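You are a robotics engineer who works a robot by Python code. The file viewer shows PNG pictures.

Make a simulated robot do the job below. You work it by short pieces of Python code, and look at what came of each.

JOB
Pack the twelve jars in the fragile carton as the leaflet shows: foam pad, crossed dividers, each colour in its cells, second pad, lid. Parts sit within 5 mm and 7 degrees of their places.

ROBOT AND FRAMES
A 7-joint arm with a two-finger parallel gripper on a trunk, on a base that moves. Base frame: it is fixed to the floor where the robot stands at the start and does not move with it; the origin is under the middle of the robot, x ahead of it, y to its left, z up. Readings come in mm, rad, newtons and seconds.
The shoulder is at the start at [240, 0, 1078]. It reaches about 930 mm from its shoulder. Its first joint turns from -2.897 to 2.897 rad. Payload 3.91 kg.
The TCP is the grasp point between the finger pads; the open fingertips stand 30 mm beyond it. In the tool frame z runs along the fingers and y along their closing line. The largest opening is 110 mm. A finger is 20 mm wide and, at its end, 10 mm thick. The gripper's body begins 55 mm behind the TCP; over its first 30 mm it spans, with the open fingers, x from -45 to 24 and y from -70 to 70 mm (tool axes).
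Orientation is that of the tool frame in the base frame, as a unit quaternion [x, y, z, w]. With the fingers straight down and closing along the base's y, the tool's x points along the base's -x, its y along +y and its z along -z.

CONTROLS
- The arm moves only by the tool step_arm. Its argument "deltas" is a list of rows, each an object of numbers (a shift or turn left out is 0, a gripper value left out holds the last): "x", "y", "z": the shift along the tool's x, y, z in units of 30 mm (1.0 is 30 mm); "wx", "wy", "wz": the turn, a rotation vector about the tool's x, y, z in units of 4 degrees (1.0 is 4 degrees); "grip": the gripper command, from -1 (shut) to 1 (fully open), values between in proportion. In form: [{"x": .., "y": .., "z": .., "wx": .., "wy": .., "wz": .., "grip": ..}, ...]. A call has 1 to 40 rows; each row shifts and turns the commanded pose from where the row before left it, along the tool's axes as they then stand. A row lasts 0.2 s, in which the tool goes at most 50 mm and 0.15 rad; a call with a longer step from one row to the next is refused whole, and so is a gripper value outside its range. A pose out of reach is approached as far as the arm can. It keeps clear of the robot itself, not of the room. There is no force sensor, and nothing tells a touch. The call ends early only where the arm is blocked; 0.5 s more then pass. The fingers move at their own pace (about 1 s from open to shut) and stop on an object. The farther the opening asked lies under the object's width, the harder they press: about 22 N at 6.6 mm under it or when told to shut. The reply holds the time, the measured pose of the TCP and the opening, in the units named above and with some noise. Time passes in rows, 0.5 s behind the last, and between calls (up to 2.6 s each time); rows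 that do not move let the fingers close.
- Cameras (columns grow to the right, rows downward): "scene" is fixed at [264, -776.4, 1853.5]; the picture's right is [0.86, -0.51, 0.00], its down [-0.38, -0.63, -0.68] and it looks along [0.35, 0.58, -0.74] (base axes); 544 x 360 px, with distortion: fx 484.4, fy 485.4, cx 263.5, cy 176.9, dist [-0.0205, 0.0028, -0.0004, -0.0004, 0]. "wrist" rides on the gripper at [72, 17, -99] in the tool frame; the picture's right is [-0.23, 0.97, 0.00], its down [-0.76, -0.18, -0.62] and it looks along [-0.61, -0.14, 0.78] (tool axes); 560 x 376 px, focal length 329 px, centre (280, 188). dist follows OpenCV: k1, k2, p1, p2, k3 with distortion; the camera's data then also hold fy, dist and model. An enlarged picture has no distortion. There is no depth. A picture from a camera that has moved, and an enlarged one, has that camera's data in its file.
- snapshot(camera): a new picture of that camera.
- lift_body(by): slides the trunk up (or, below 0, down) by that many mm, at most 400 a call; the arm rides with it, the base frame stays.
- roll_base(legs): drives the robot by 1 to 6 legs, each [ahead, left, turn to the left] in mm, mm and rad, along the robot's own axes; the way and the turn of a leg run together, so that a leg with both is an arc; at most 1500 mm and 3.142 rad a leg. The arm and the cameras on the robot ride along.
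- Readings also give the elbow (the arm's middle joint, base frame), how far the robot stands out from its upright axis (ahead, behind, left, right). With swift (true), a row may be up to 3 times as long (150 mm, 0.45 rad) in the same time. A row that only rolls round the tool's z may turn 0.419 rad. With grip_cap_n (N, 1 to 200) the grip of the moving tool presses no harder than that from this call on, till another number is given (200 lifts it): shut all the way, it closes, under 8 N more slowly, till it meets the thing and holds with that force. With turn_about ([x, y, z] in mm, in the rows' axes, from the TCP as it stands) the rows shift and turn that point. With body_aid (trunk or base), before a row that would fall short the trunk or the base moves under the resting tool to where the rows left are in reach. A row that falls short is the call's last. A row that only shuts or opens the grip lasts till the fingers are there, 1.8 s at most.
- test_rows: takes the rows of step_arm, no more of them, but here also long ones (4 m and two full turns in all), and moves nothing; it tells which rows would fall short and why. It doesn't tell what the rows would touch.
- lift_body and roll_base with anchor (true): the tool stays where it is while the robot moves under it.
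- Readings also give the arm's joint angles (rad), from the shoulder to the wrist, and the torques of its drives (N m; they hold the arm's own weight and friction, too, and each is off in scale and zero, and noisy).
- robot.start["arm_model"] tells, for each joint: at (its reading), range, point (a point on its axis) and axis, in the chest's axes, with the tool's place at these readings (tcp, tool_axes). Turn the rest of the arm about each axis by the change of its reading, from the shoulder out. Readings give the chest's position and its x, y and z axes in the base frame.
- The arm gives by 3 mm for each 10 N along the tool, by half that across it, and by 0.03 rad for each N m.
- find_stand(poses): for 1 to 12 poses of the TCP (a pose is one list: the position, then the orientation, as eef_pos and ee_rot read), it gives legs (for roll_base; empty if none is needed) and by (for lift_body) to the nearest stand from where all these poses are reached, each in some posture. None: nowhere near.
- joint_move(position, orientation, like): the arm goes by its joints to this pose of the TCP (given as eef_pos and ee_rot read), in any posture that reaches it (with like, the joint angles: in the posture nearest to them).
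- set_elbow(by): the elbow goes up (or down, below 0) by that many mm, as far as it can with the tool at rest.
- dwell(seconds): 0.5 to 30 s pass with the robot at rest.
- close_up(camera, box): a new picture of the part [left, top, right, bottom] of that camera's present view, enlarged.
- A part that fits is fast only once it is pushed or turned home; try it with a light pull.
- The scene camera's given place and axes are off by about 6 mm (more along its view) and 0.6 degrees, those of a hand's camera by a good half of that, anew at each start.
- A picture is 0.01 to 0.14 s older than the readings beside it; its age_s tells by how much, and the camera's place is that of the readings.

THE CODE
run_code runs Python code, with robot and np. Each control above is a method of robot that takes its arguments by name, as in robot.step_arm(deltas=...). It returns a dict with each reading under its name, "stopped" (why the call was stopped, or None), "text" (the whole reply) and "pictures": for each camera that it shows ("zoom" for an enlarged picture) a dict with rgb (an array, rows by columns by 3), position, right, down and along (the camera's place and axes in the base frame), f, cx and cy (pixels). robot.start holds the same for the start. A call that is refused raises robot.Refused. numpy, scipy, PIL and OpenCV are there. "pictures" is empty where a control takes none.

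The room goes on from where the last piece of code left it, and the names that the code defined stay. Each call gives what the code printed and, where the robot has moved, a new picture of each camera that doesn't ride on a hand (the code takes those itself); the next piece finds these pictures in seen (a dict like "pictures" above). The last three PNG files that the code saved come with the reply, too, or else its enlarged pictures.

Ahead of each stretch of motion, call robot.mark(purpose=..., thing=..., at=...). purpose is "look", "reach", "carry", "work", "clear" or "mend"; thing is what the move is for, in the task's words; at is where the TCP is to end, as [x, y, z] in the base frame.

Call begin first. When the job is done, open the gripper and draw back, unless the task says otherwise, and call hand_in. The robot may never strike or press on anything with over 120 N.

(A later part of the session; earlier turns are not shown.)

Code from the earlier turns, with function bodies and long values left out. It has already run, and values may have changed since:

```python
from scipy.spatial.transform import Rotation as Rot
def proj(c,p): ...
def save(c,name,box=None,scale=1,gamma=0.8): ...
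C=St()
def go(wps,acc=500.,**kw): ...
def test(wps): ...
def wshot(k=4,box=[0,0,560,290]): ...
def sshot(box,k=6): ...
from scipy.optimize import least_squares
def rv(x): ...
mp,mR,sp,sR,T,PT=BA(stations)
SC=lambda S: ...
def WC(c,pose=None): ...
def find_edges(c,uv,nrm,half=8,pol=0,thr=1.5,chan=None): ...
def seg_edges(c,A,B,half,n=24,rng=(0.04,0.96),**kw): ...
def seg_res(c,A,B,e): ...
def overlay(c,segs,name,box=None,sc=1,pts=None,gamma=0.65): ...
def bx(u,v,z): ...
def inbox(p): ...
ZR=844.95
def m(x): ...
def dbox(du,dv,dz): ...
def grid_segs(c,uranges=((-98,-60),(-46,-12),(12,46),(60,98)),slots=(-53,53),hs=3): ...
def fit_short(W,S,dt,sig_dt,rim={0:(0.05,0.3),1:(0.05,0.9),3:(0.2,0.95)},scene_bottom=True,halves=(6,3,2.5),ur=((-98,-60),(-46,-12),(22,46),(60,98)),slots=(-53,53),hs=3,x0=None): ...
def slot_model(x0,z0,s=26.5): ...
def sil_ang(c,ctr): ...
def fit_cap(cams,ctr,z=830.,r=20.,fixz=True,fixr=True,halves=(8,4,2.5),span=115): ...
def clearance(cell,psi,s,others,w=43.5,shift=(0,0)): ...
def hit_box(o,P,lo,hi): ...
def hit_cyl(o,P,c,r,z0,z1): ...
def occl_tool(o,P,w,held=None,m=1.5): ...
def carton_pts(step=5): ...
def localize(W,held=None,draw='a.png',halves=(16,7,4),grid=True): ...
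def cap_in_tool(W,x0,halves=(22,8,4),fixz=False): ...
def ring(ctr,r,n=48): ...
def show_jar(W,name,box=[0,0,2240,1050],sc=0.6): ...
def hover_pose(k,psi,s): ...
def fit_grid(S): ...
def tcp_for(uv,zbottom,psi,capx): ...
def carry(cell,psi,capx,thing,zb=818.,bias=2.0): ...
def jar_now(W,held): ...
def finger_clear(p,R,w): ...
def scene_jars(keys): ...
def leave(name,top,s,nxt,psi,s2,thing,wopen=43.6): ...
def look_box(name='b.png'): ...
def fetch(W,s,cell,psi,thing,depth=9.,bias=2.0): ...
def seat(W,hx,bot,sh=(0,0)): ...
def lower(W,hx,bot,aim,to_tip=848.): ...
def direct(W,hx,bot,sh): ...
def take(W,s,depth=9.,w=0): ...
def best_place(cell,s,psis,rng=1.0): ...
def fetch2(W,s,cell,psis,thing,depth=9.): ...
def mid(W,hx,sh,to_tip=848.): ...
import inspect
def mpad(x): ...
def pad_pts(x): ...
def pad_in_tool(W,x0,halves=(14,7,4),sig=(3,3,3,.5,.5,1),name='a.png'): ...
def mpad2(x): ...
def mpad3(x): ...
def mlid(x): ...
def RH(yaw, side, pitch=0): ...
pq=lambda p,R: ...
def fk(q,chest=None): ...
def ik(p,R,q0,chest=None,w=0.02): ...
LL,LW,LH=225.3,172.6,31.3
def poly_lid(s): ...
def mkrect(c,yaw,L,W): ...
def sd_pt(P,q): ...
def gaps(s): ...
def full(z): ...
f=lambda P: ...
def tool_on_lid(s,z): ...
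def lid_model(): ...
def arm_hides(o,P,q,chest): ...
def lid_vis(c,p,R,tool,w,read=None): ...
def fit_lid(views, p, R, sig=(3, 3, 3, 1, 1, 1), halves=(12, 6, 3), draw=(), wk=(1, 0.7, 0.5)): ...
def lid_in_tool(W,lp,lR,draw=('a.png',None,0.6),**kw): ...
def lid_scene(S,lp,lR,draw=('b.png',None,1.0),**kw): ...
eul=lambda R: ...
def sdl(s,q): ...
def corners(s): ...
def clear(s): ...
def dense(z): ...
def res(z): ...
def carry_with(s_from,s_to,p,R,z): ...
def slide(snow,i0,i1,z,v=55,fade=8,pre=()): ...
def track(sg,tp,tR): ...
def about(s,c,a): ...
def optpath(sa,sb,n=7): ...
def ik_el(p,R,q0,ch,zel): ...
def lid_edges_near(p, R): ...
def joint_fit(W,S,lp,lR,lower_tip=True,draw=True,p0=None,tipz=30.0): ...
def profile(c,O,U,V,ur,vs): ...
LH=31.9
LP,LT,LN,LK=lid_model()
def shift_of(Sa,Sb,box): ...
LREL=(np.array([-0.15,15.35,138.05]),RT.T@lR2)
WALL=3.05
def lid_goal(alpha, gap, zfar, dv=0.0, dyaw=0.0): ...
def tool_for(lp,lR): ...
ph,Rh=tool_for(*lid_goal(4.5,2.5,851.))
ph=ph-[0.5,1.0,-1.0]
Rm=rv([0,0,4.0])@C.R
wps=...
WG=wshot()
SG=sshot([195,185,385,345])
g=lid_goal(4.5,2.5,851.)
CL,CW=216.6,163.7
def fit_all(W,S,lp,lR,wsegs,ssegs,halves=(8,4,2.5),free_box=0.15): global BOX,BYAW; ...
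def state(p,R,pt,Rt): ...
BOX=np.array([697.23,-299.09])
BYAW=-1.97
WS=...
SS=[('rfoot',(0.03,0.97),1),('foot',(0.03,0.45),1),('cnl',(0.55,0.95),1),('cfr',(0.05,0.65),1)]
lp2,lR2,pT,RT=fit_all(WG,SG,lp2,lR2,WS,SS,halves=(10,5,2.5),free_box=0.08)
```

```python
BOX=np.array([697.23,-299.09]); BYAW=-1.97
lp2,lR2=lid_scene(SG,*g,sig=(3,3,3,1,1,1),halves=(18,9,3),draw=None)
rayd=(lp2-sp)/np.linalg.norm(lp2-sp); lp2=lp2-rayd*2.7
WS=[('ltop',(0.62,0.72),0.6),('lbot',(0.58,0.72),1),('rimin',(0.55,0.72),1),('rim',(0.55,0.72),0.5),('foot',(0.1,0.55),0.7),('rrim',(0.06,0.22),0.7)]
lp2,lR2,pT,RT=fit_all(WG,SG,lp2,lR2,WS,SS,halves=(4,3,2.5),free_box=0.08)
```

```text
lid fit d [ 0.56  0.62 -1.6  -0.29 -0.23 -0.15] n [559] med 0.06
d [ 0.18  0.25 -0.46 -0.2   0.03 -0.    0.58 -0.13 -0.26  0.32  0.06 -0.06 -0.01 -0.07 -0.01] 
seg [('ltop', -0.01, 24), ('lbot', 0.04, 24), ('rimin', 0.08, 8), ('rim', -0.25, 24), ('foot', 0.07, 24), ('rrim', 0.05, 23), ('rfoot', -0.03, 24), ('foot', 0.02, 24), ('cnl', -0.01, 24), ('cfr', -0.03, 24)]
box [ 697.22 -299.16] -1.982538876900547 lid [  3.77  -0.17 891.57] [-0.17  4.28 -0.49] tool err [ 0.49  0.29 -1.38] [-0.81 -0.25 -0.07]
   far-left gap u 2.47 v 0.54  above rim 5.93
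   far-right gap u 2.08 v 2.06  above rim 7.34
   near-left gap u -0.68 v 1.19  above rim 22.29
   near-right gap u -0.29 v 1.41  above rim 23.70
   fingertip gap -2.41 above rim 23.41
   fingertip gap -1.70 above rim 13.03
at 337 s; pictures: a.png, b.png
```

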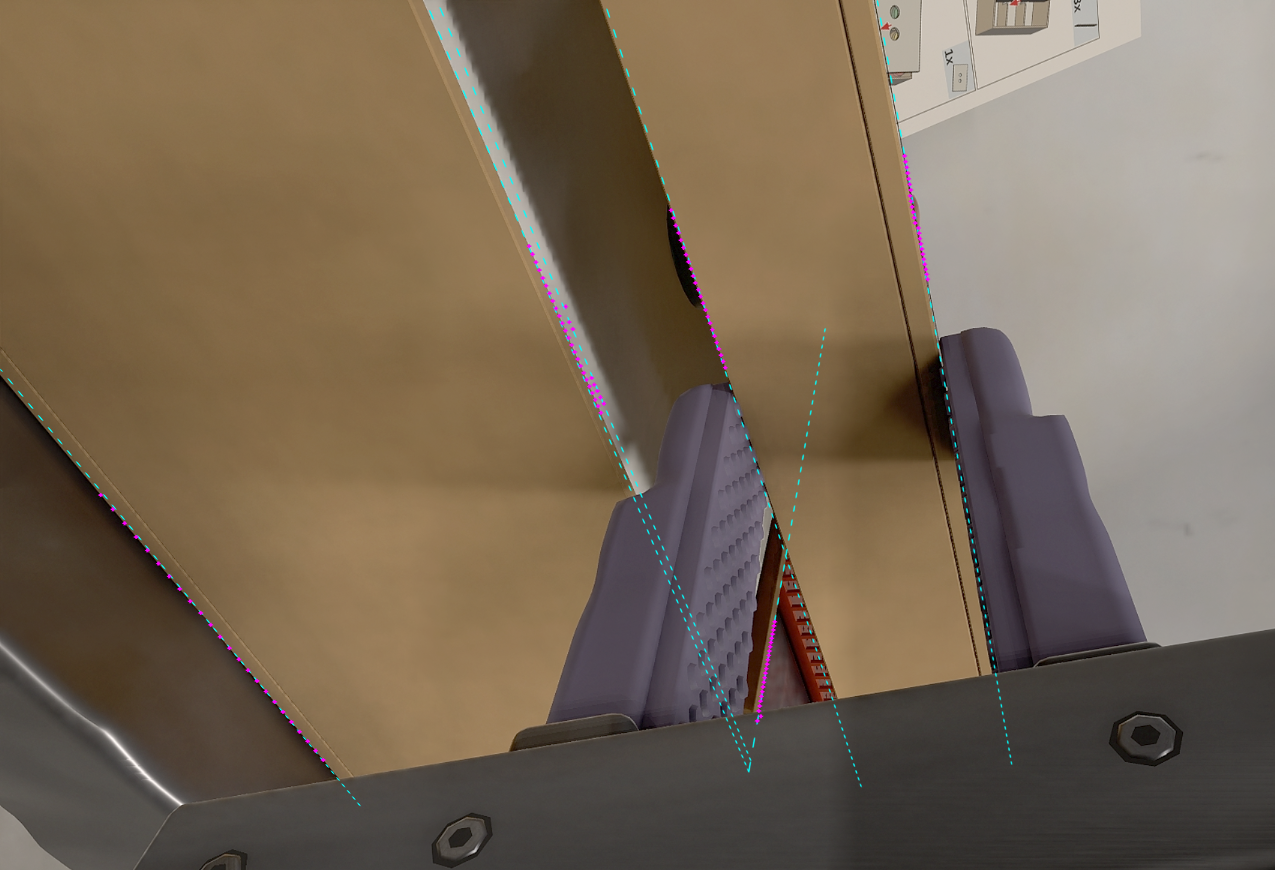

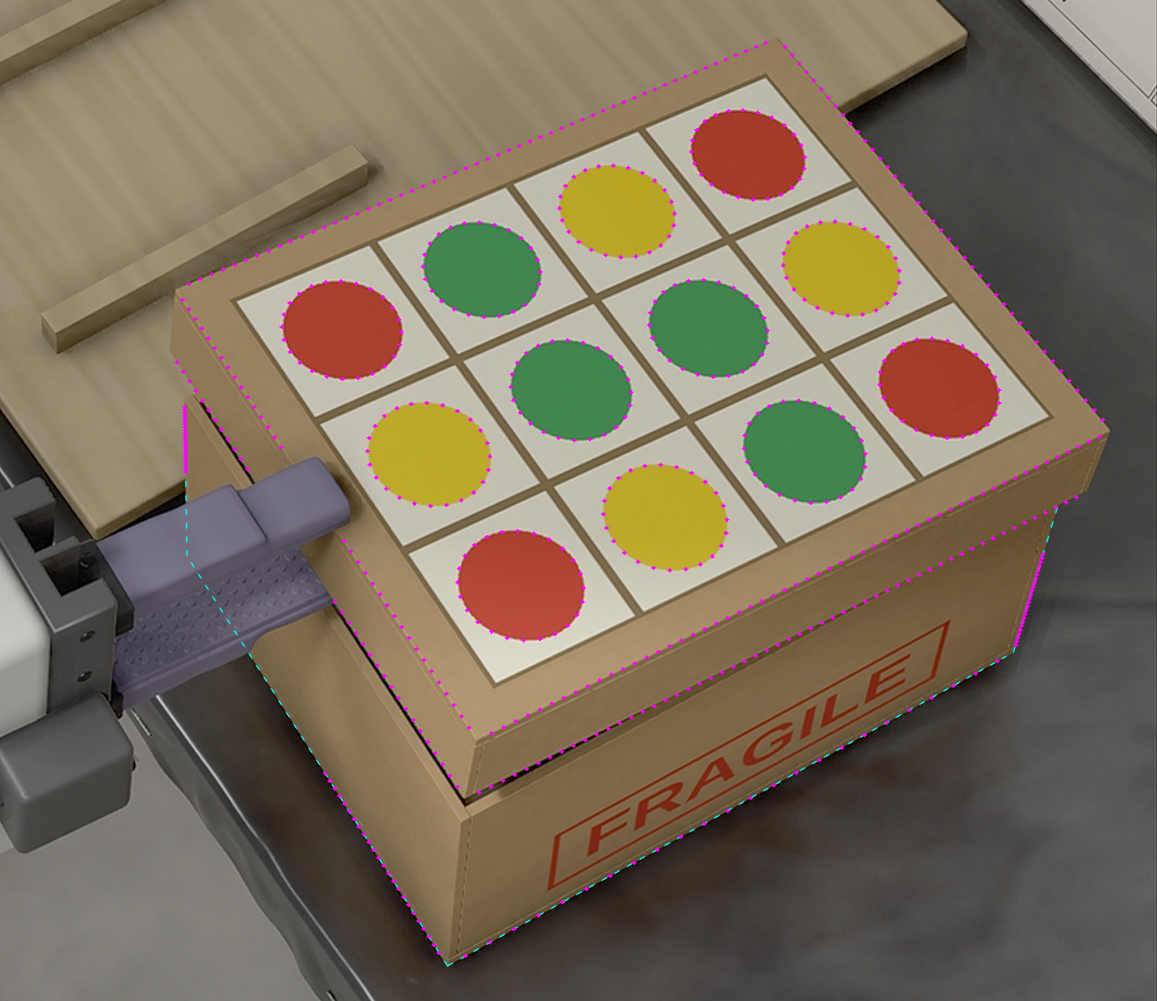

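```python
src=inspect.getsource(fit_all)
src=src.replace("dict(rng=rg,thr=0.4,hs=1.6,wt=wt)) for k,rg,wt in wsegs","dict(rng=rg,thr=0.4,hs=3.0 if k=='rimin' else 1.6,wt=wt,chan=(-1,0,1) if k=='rimin' else None)) for k,rg,wt in wsegs").replace("rng=o['rng'],thr=o['thr'])","rng=o['rng'],thr=o['thr'],chan=o.get('chan'))")
exec(src); FITSRC=src
BOX=np.array([697.23,-299.09]); BYAW=-1.97
lp2,lR2=lid_scene(SG,*g,sig=(3,3,3,1,1,1),halves=(18,9,3),draw=None); lp2=lp2-rayd*2.7
WS=[('ltop',(0.62,0.72),0.6),('lbot',(0.58,0.72),1),('rimin',(0.5,0.72),1),('foot',(0.1,0.55),0.5),('rrim',(0.06,0.22),0.7)]
lp2,lR2,pT,RT=fit_all(WG,SG,lp2,lR2,WS,SS,halves=(6,4,2.5),free_box=0.08)
```

```text
lid fit d [ 0.56  0.62 -1.6  -0.29 -0.23 -0.15] n [559] med 0.06
d [-0.3  -0.27  0.64 -0.14  0.21  0.06 -0.15 -0.01 -0.37 -0.19  0.12  0.03 -0.02 -0.08 -0.01] 
seg [('ltop', -0.12, 24), ('lbot', -0.03, 24), ('rimin', 0.03, 24), ('foot', 0.04, 24), ('rrim', -0.02, 23), ('rfoot', -0.01, 24), ('foot', 0.01, 24), ('cnl', -0.01, 24), ('cfr', -0.03, 24)]
box [ 697.21 -299.17] -1.978896865827875 lid [  3.31  -0.7  892.68] [-0.11  4.47 -0.44] tool err [ 0.11  0.69 -0.11] [-0.25 -0.14 -0.13]
   far-left gap u 1.81 v 0.14  above rim 6.77
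   far-right gap u 1.58 v 2.46  above rim 8.03
   near-left gap u -0.08 v 0.57  above rim 23.82
   near-right gap u 0.15 v 2.03  above rim 25.09
   fingertip gap -2.01 above rim 24.62
   fingertip gap -1.27 above rim 14.24
at 337 s; pictures: a.png, b.png
```

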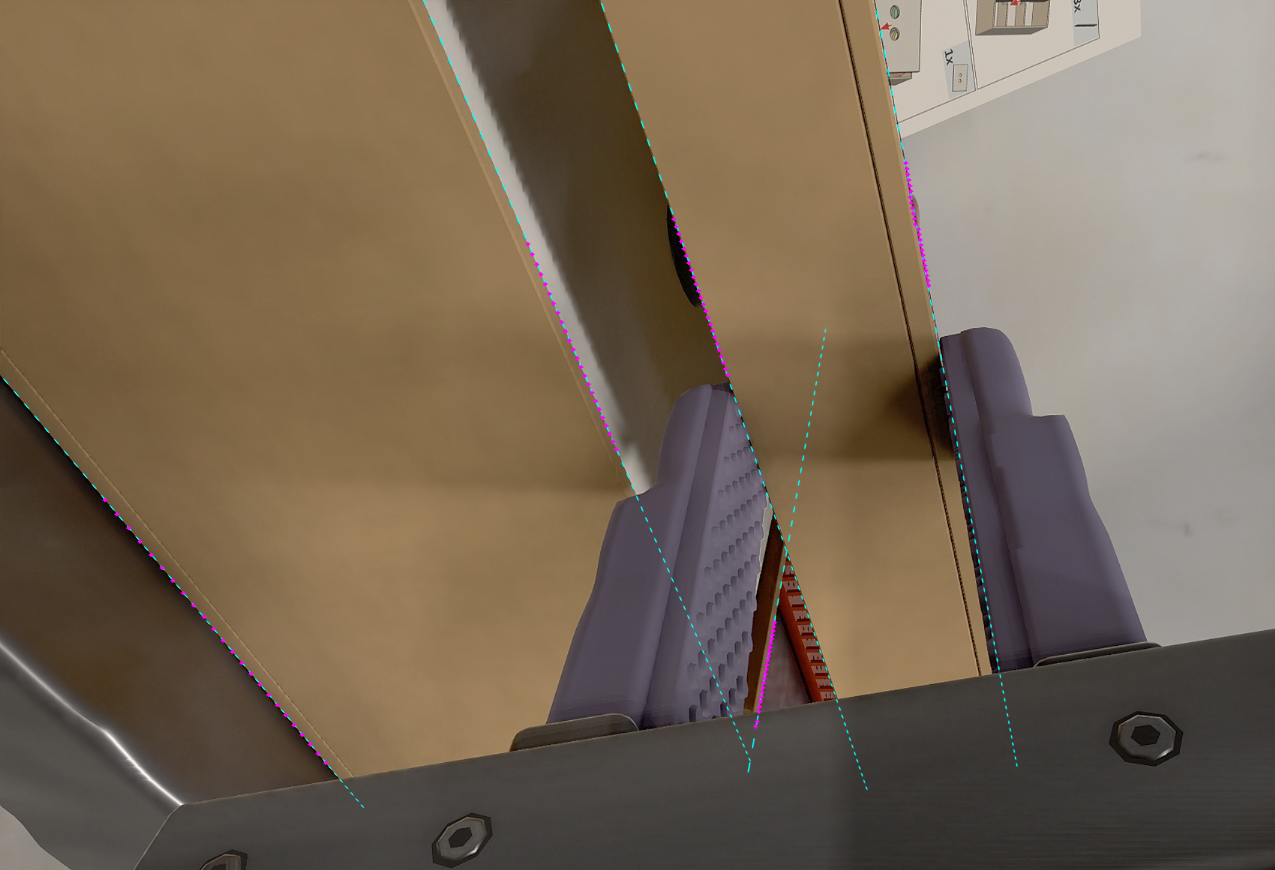

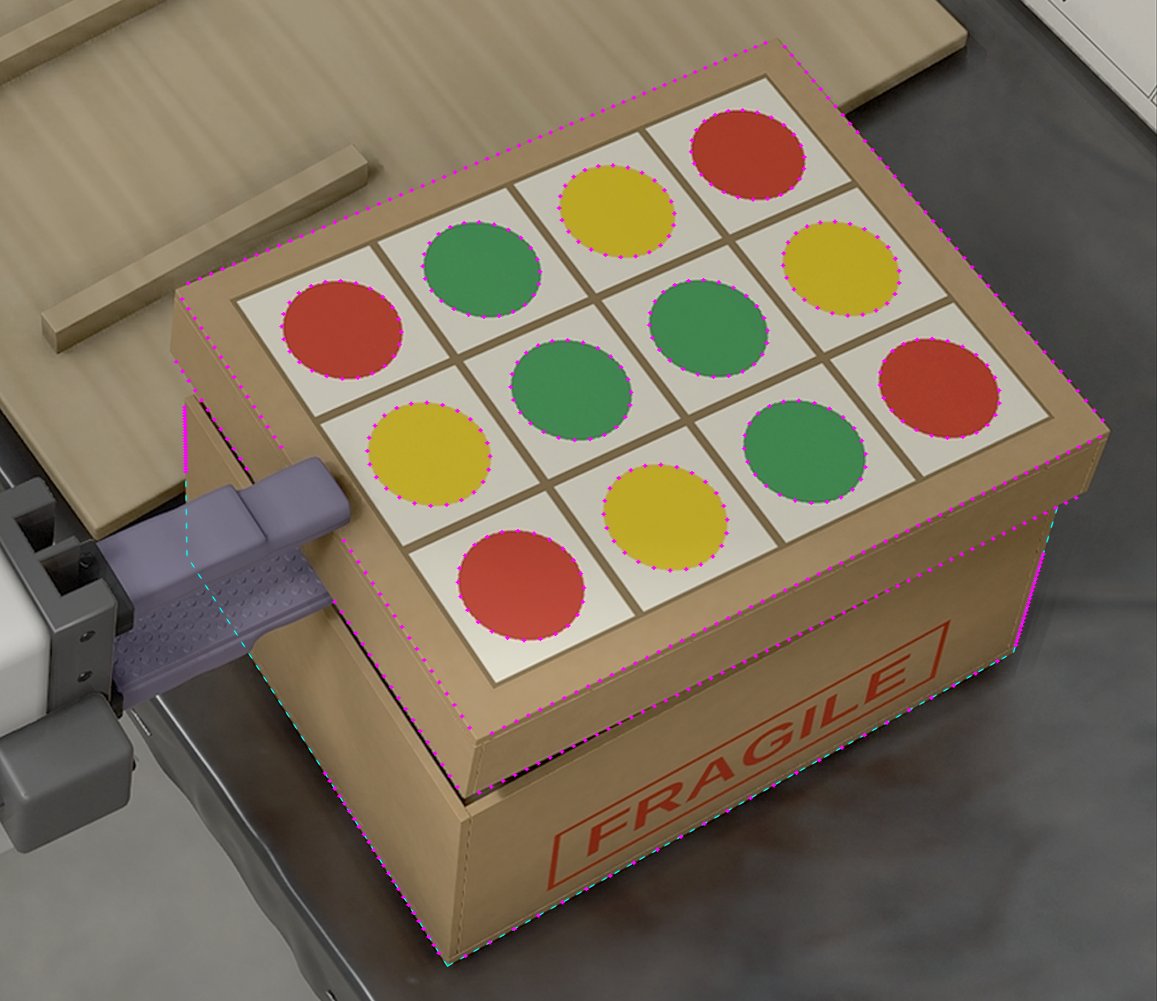

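```python
def nudge(lp,lR,d,rot=(0,0,0),piv=None):
    # shift the lid by d (carton axes) and turn it by rot (carton axes) about piv
    piv=lp if piv is None else piv; Q=rv(rv([0,0,BYAW])@np.array(rot,float)); d=dbox(*d)
    return piv+Q@(C.p-piv)+d,Q@C.R,piv+Q@(lp-piv)+d,Q@lR
def look_lid(lp,lR,WS,SS,halves=(8,4,2.5),fb=0.1):
    global WG,SG
    WG=wshot(); SG=sshot([195,185,385,345]); return fit_all(WG,SG,lp,lR,WS,SS,halves=halves,free_box=fb)
q,Q,gp,gR=nudge(lp2,lR2,(0.3,0.5,-4),(0.3,0,0.08))
go([dict(p=q,R=Q,v=10)],acc=100)
lp2,lR2,pT,RT=look_lid(gp,gR,WS,SS)
```

```text
t 338.7 pos [ 562.5 -295.7  880.9] err [ 0.1 -0.8 -2.4] roterr [ 0.15 -0.21  0.29] w 30.9 stopped None
   q [-0.237, 1.314, 1.789, 1.59, 0.237, -1.363, -0.19] tau [-1.2, 17.31, -8.46, 1.77, 1.31, -0.03, 0.07] elbow [266.5, 47.7, 978.9] chest [-178.9, -0.4, 1078.0]
d [ 0.15 -0.6  -0.73 -0.01 -0.11  0.28  0.35 -0.07 -0.05  0.06  0.05 -0.01 -0.01 -0.02 -0.01] 
seg [('ltop', 0.07, 24), ('lbot', -0.05, 24), ('rimin', -0.01, 24), ('foot', 0.05, 24), ('rrim', 0.02, 22), ('rfoot', 0.0, 24), ('foot', -0.0, 24), ('cnl', -0.01, 24), ('cfr', -0.01, 24)]
box [ 697.2  -299.18] -1.9864508928539633 lid [  3.79  -0.78 887.95] [ 0.28  4.36 -0.15] tool err [-0.02 -1.27 -0.85] [-0.51 -0.18  0.21]
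   far-left gap u 1.83 v 0.96  above rim 2.67
   far-right gap u 2.68 v 1.64  above rim 3.09
   near-left gap u -0.06 v -0.11  above rim 19.30
   near-right gap u -0.91 v 2.71  above rim 19.72
   fingertip gap -2.19 above rim 19.90
   fingertip gap -1.46 above rim 9.52
at 339 s; pictures: scene, a.png, b.png
```

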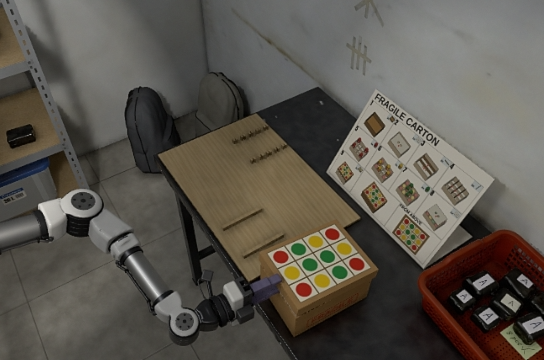

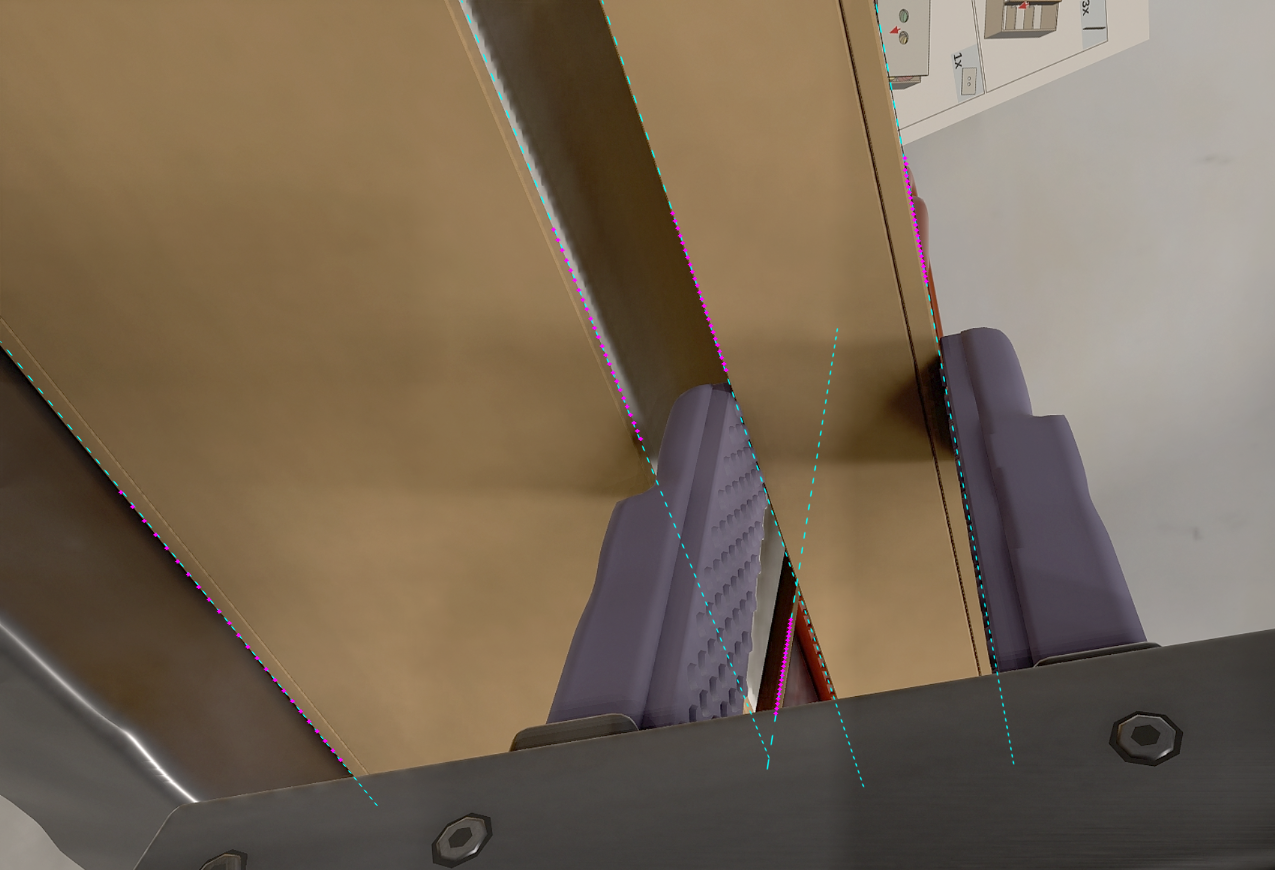

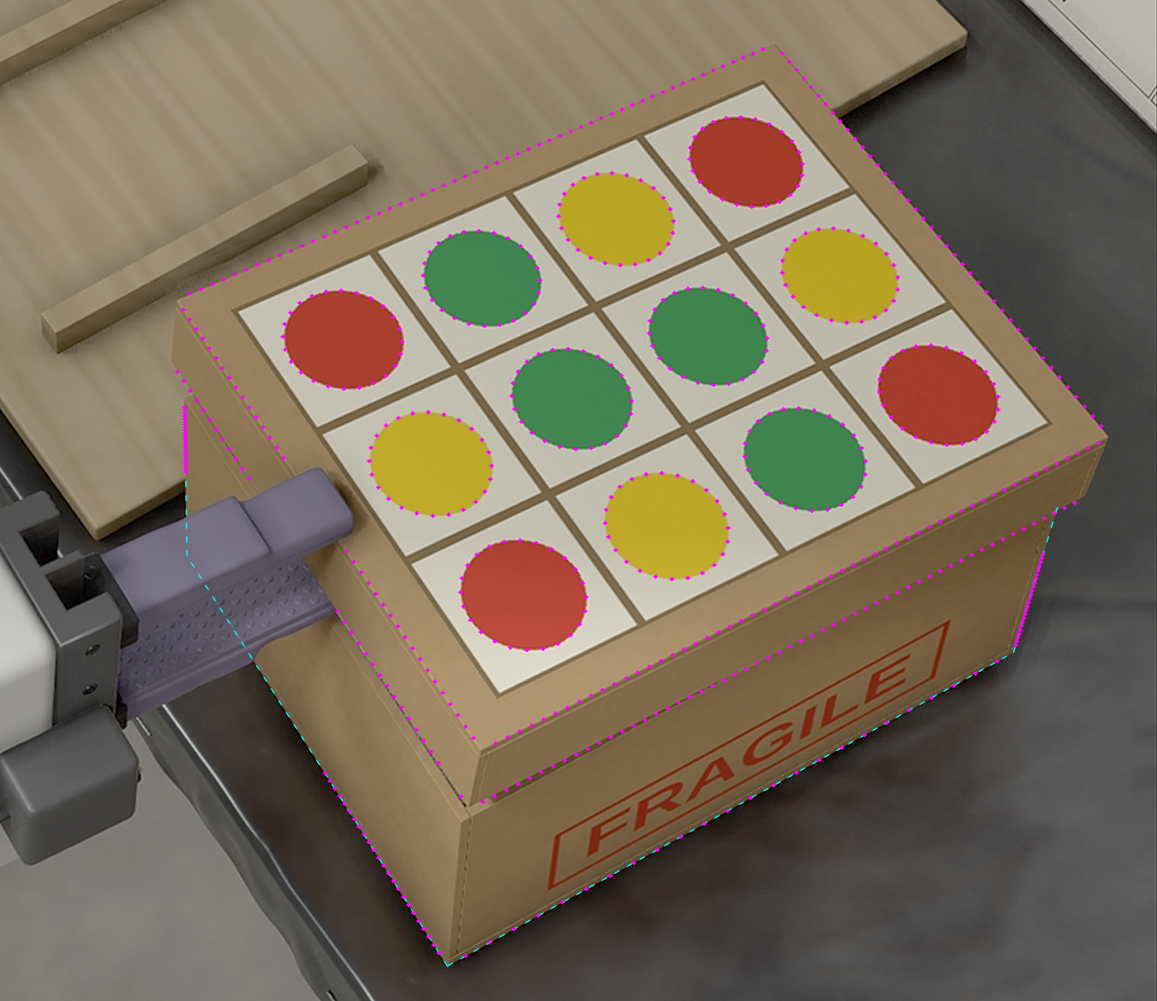

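```python
q,Q,gp,gR=nudge(lp2,lR2,(0,0.15,-7))
go([dict(p=q,R=Q,v=12)],acc=100)
WS=[('ltop',(0.62,0.72),0.6),('lbot',(0.58,0.72),1),('rimin',(0.58,0.72),1),('foot',(0.1,0.55),0.7)]
lp2,lR2,pT,RT=look_lid(gp,gR,WS,SS)
```

```text
t 339.8 pos [ 562.8 -294.6  875.8] err [ 0.4  0.2 -0.5] roterr [-0.03 -0.27  0.12] w 30.9 stopped None
   q [-0.236, 1.304, 1.794, 1.581, 0.248, -1.361, -0.197] tau [-0.51, 17.66, -8.74, 1.55, 1.24, 0.02, 0.05] elbow [266.2, 49.5, 976.5] chest [-178.9, -0.3, 1078.0]
d [-0.03  0.64  0.25  0.08  0.04  0.12  0.02 -0.06 -0.15 -0.1   0.09 -0.01 -0.01 -0.01 -0.  ] 
seg [('ltop', 0.09, 24), ('lbot', -0.06, 24), ('rimin', 0.02, 24), ('foot', 0.03, 24), ('rfoot', 0.01, 24), ('foot', -0.01, 24), ('cnl', -0.01, 24), ('cfr', -0.01, 24)]
box [ 697.19 -299.19] -1.9891400859498751 lid [  3.75   0.02 881.2 ] [ 0.41  4.4  -0.07] tool err [ 0.03 -0.53 -0.61] [-0.27 -0.18  0.32]
   far-left gap u 1.57 v 2.05  above rim -4.06
   far-right gap u 2.78 v 0.55  above rim -3.86
   near-left gap u 0.18 v 0.47  above rim 12.75
   near-right gap u -1.03 v 2.12  above rim 12.95
   fingertip gap -2.25 above rim 13.13
   fingertip gap -1.52 above rim 2.76
at 340 s; pictures: scene, a.png, b.png
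```

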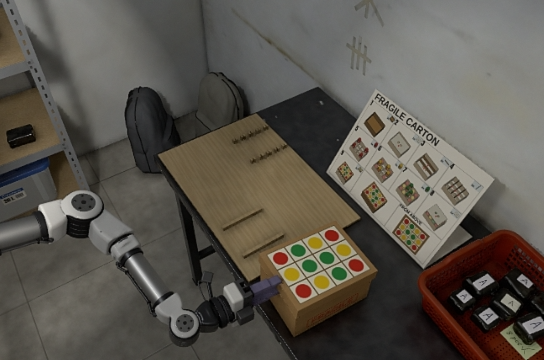

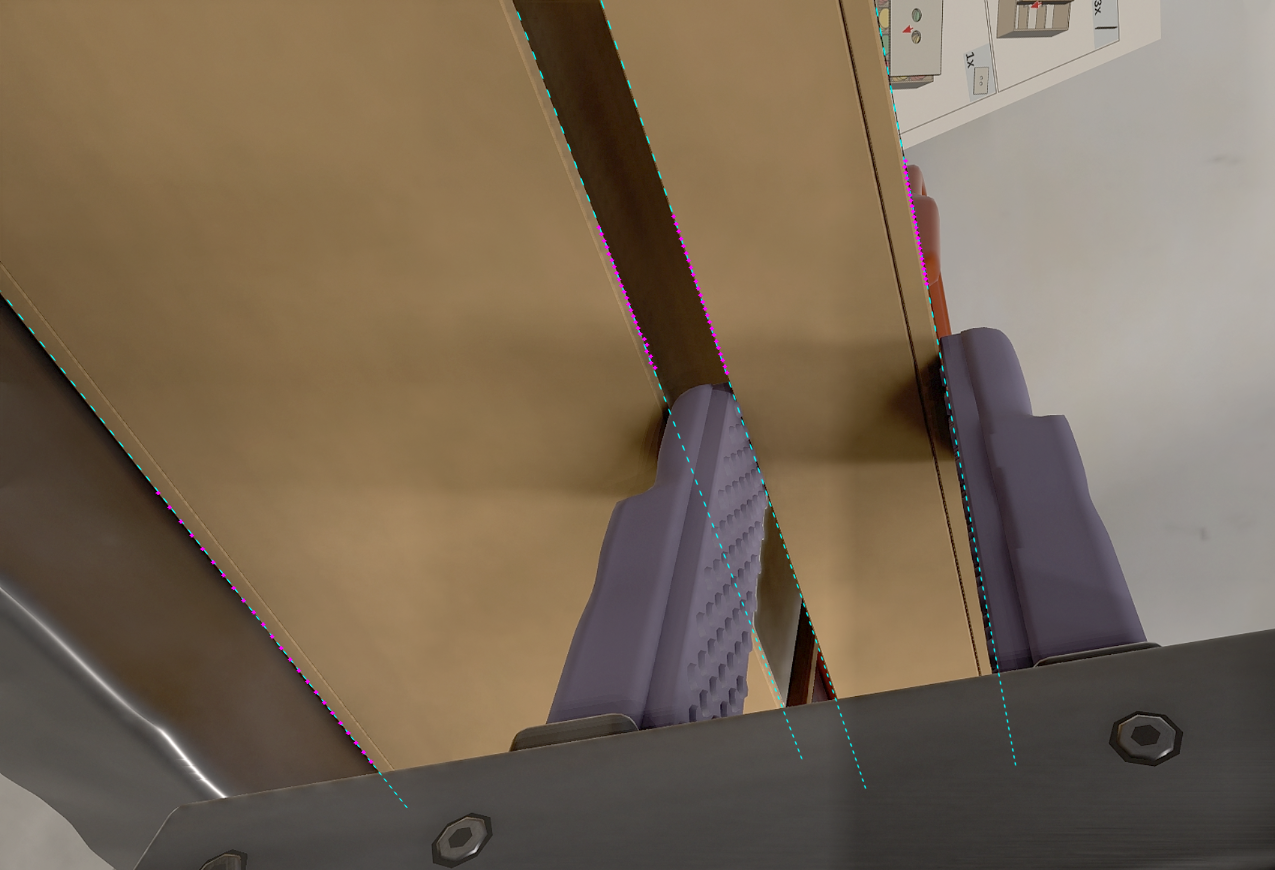

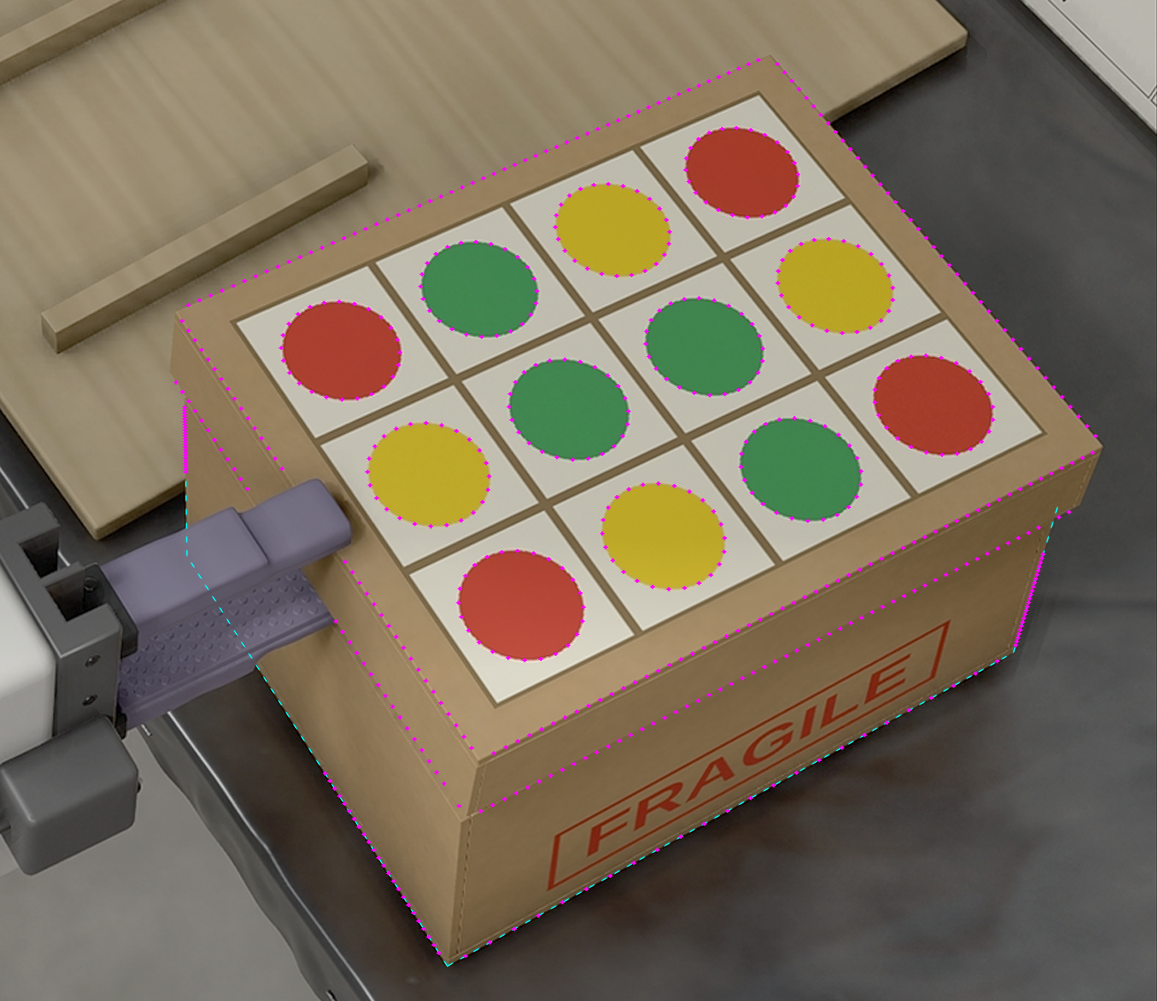

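```python
q,Q,gp,gR=nudge(lp2,lR2,(-2.6,0.0,-0.5),(0,0,-0.3))
go([dict(p=q,R=Q,v=6)],acc=60)
lp2,lR2,pT,RT=look_lid(gp+dbox(0.4,0,0),gR,WS,SS,fb=0.3)
```

```text
t 340.5 pos [ 560.6 -294.4  874.6] err [ 0.8 -0.4 -1.2] roterr [-0.1  -0.09  0.03] w 30.9 stopped None
   q [-0.243, 1.306, 1.798, 1.593, 0.25, -1.356, -0.197] tau [0.08, 16.82, -8.59, 1.73, 1.28, -0.12, -0.02] elbow [263.9, 53.1, 977.4] chest [-178.9, -0.4, 1078.0]
d [ 0.38 -1.    0.15  0.03  0.09 -0.22  0.   -0.04 -0.1  -0.11  0.08 -0.   -0.   -0.01 -0.01] 
seg [('ltop', 0.07, 24), ('lbot', -0.06, 24), ('rimin', 0.03, 24), ('foot', 0.02, 24), ('rfoot', 0.01, 24), ('foot', -0.01, 24), ('cnl', -0.01, 24), ('cfr', -0.01, 24)]
box [ 697.19 -299.2 ] -1.9946190714670522 lid [  1.96  -0.96 880.85] [-0.1   4.5  -0.04] tool err [ 0.78 -0.95 -0.22] [-0.23 -0.08  0.09]
   far-left gap u 0.47 v 0.13  above rim -4.55
   far-right gap u 0.18 v 2.47  above rim -4.43
   near-left gap u 1.26 v 0.51  above rim 12.62
   near-right gap u 1.54 v 2.09  above rim 12.74
   fingertip gap -0.37 above rim 12.97
   fingertip gap 0.38 above rim 2.60
at 340 s; pictures: scene, a.png, b.png
```

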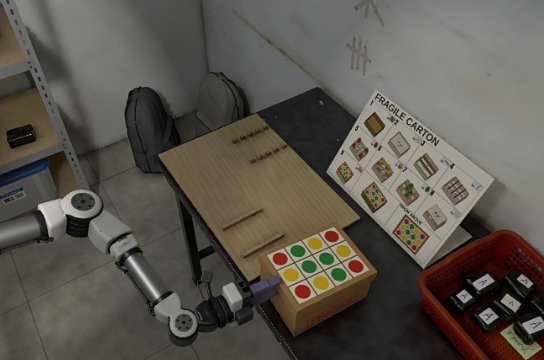

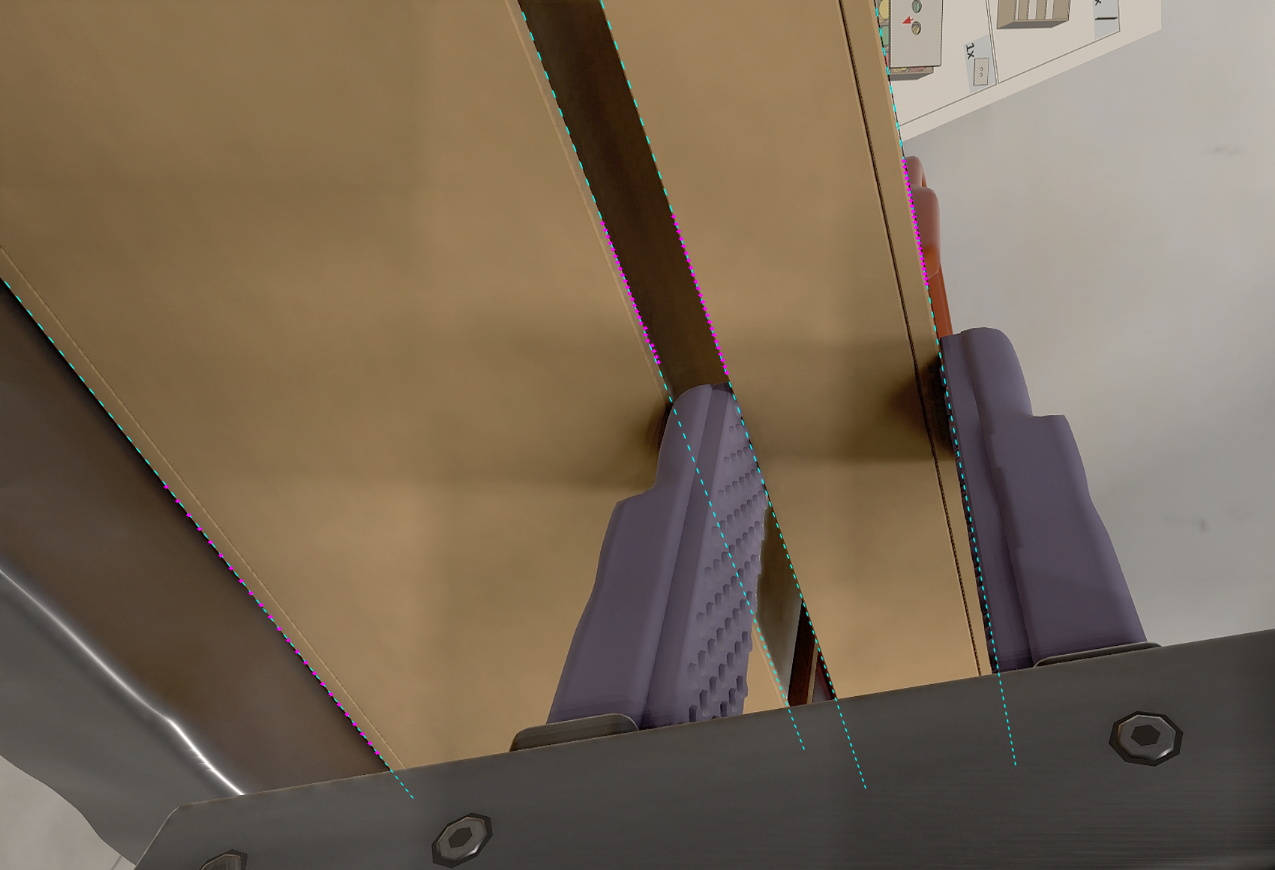

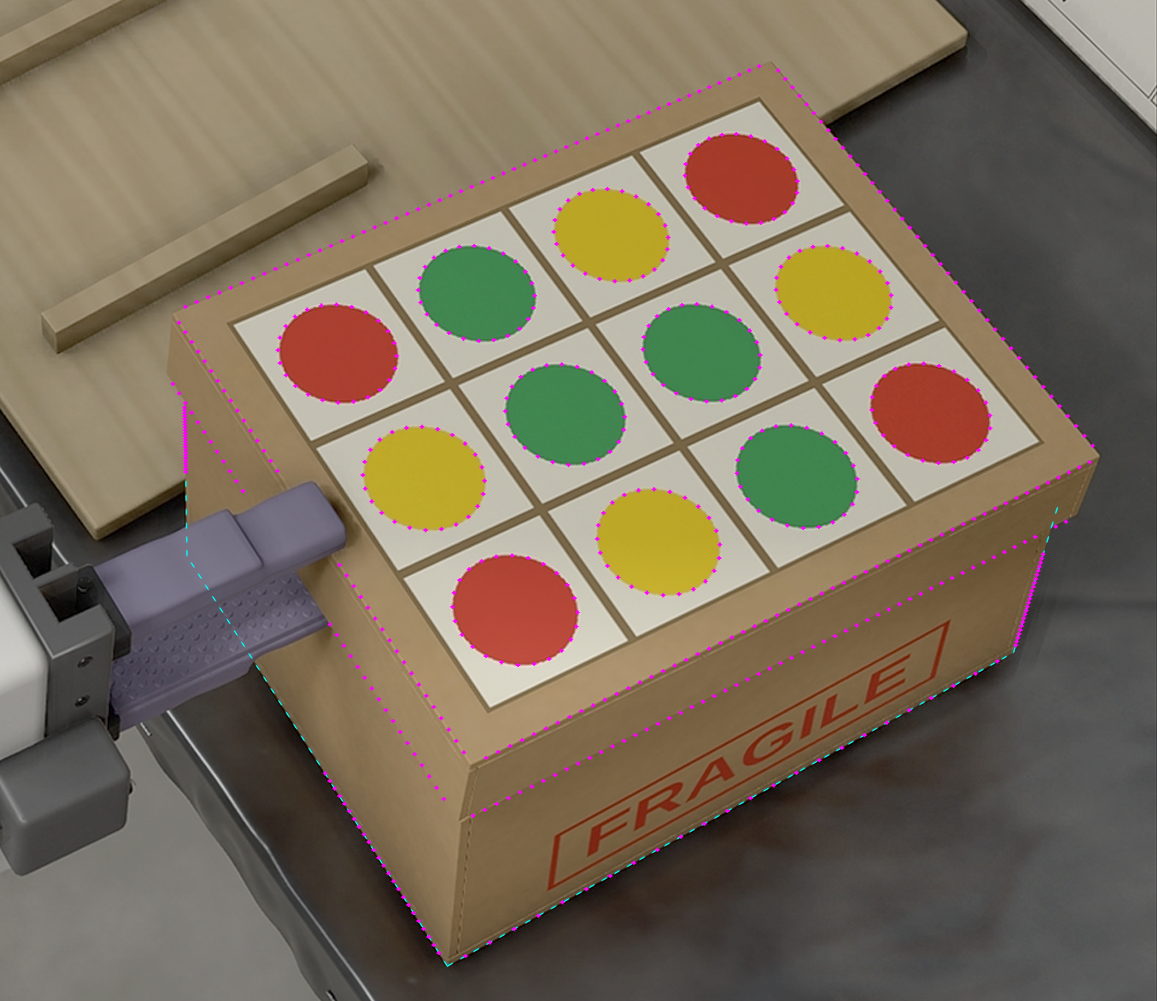

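```python
piv=lp2+lR2@[LL/2-WALL,0,-LH]
q1,Q1,_,_=nudge(lp2,lR2,(-0.35,0.6,-0.3),(0,-0.2,0),piv)
q,Q,gp,gR=nudge(lp2,lR2,(-0.35,0.7,-1.5),(0,-2.0,0),piv)
go([dict(p=q1,R=Q1,v=6),dict(p=q,R=Q,v=10)],acc=60)
WS=[('ltop',(0.62,0.72),0.6),('lbot',(0.58,0.72),1),('rimin',(0.58,0.72),1),('foot',(0.1,0.6),0.7)]
lp2,lR2,pT,RT=look_lid(gp+dbox(0.3,0,0),gR,WS,SS,fb=0.3)
```

```text
t 342.2 pos [ 558.3 -293.5  865.9] err [-0.1 -0.3  0.2] roterr [-0.36 -0.09 -0.15] w 30.9 stopped None
   q [-0.237, 1.297, 1.831, 1.578, 0.302, -1.363, -0.248] tau [-1.04, 15.9, -7.49, 2.25, 0.89, -0.04, 0.06] elbow [263.8, 48.7, 970.3] chest [-178.4, 0.1, 1077.6]
d [ 0.07  0.76 -0.68 -0.38 -0.28 -0.09  0.02 -0.16 -0.65  0.    0.17 -0.07 -0.11  0.11 -0.  ] 
seg [('ltop', 0.18, 24), ('lbot', -0.04, 24), ('rimin', -0.01, 24), ('foot', 0.14, 24), ('rfoot', -0.02, 24), ('foot', -0.04, 24), ('cnl', -0.09, 19), ('cfr', 0.06, 24)]
box [ 697.08 -299.08] -1.9984030070465966 lid [  0.73   0.4  874.92] [-0.2  2.2 -0.4] tool err [ 1.76 -0.24 -1.72] [-0.73 -0.45  0.06]
   far-left gap u 0.89 v 1.09  above rim -6.69
   far-right gap u 0.36 v 1.50  above rim -5.52
   near-left gap u 1.35 v 1.85  above rim 1.70
   near-right gap u 1.88 v 0.75  above rim 2.87
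   fingertip gap -0.74 above rim 2.57
   fingertip gap -0.43 above rim -7.82
at 342 s; pictures: scene, a.png, b.png
```

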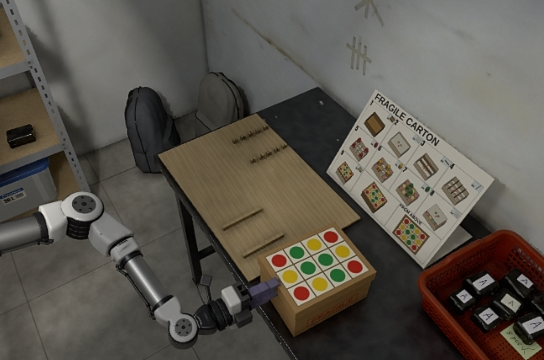

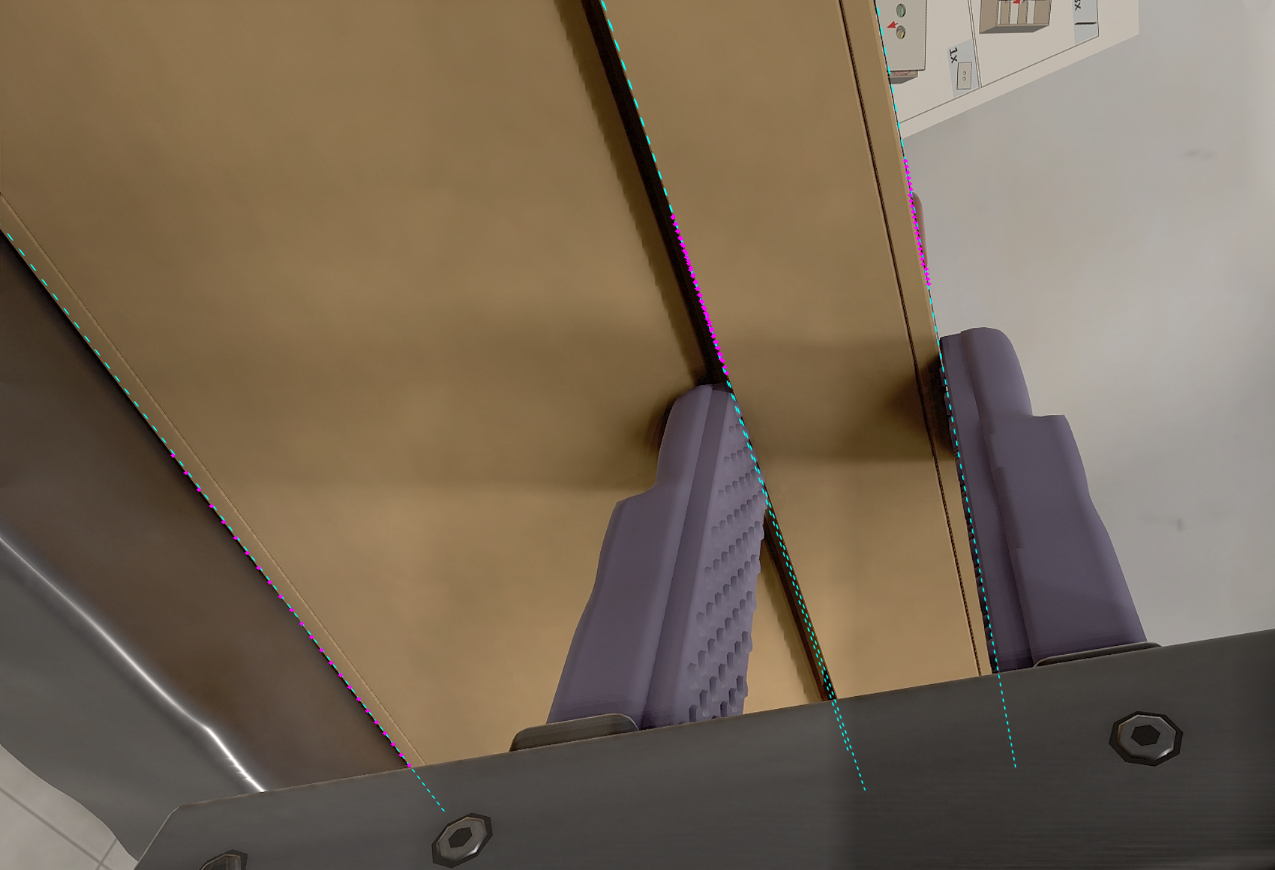

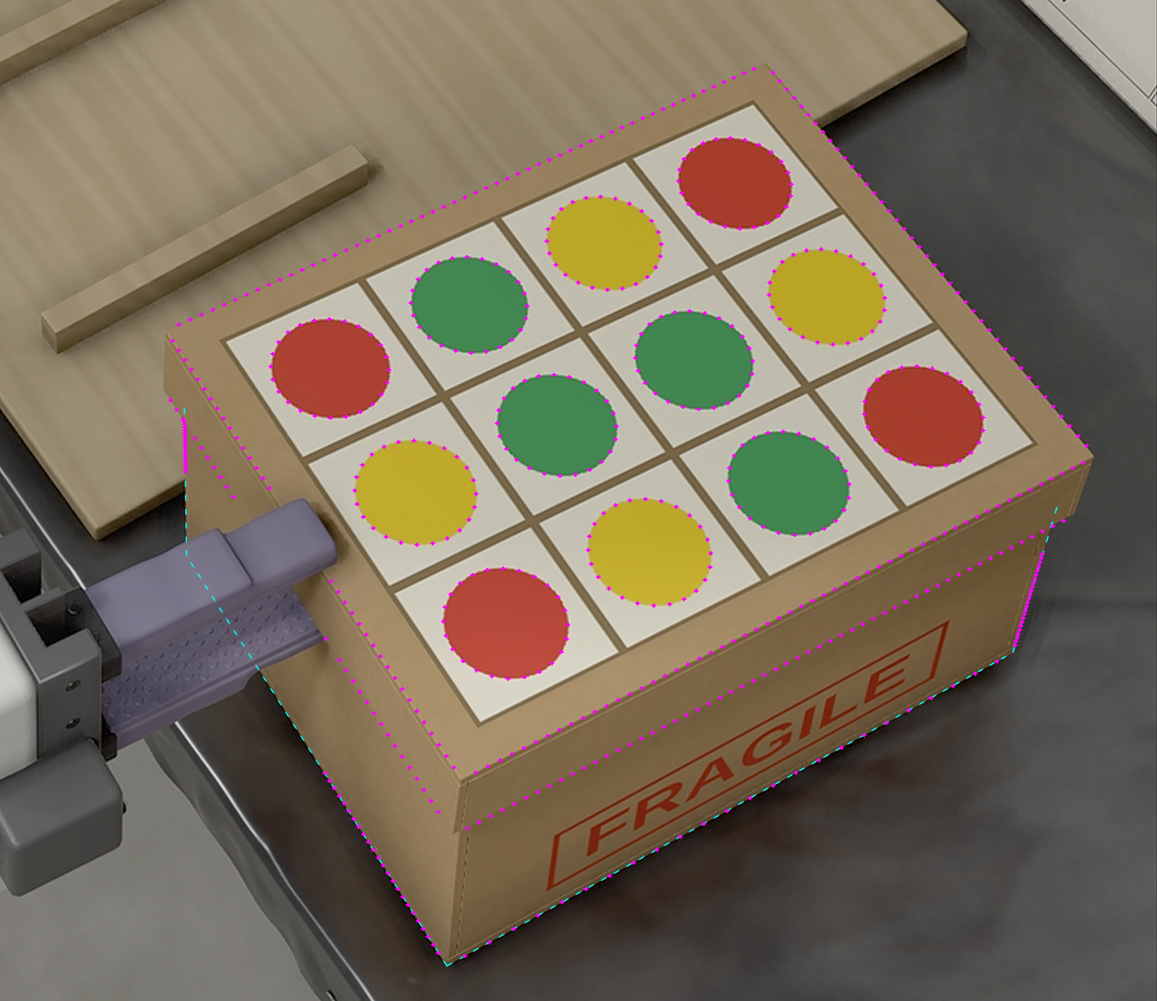

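```python
lp2,lR2=gp+dbox(0.3,0.2,0),gR
piv=lp2+lR2@[LL/2-WALL,0,-LH]
q,Q,gp,gR=nudge(lp2,lR2,(0.3,0,-3.0),(0.15,-2.35,0),piv)
go([dict(p=q,R=Q,v=12)],acc=60)
WS=[('ltop',(0.62,0.72),0.6),('lbot',(0.58,0.72),1),('foot',(0.1,0.6),0.7)]
SS=[('rfoot',(0.03,0.97),1),('foot',(0.03,0.3),1),('cnl',(0.55,0.75),1),('cfr',(0.05,0.6),1)]
lp2,lR2,pT,RT=look_lid(gp,gR,WS,SS,fb=0.3)
```

```text
t 343.7 pos [ 557.8 -293.2  852.7] err [0.  0.1 0.2] roterr [-0.13 -0.38  0.07] w 30.9 stopped None
   q [-0.225, 1.272, 1.859, 1.543, 0.372, -1.374, -0.284] tau [-0.11, 16.83, -7.88, 2.79, 0.81, -0.14, 0.16] elbow [261.7, 48.5, 961.2] chest [-178.3, 0.1, 1077.5]
d [-0.81  0.71  0.44 -0.19 -0.31  0.05  0.   -0.07 -0.54  0.01  0.14  0.   -0.29  0.   -0.05] 
seg [('ltop', -0.06, 24), ('lbot', -0.02, 24), ('foot', 0.06, 24), ('rfoot', 0.01, 24), ('foot', 0.01, 24), ('cnl', -0.01, 22), ('cfr', -0.02, 24)]
box [ 696.79 -299.08] -2.043794474712472 lid [ -0.97   0.43 868.57] [ 0.01 -0.17 -0.06] tool err [ 0.8  -0.27 -0.58] [-0.55 -0.44  0.12]
   far-left gap u 0.31 v 1.71  above rim -8.03
   far-right gap u 0.33 v 0.89  above rim -7.86
   near-left gap u 2.09 v 1.69  above rim -8.69
   near-right gap u 2.07 v 0.91  above rim -8.52
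   fingertip gap -0.13 above rim -8.25
   fingertip gap -0.24 above rim -18.65
at 344 s; pictures: scene, a.png, b.png
```

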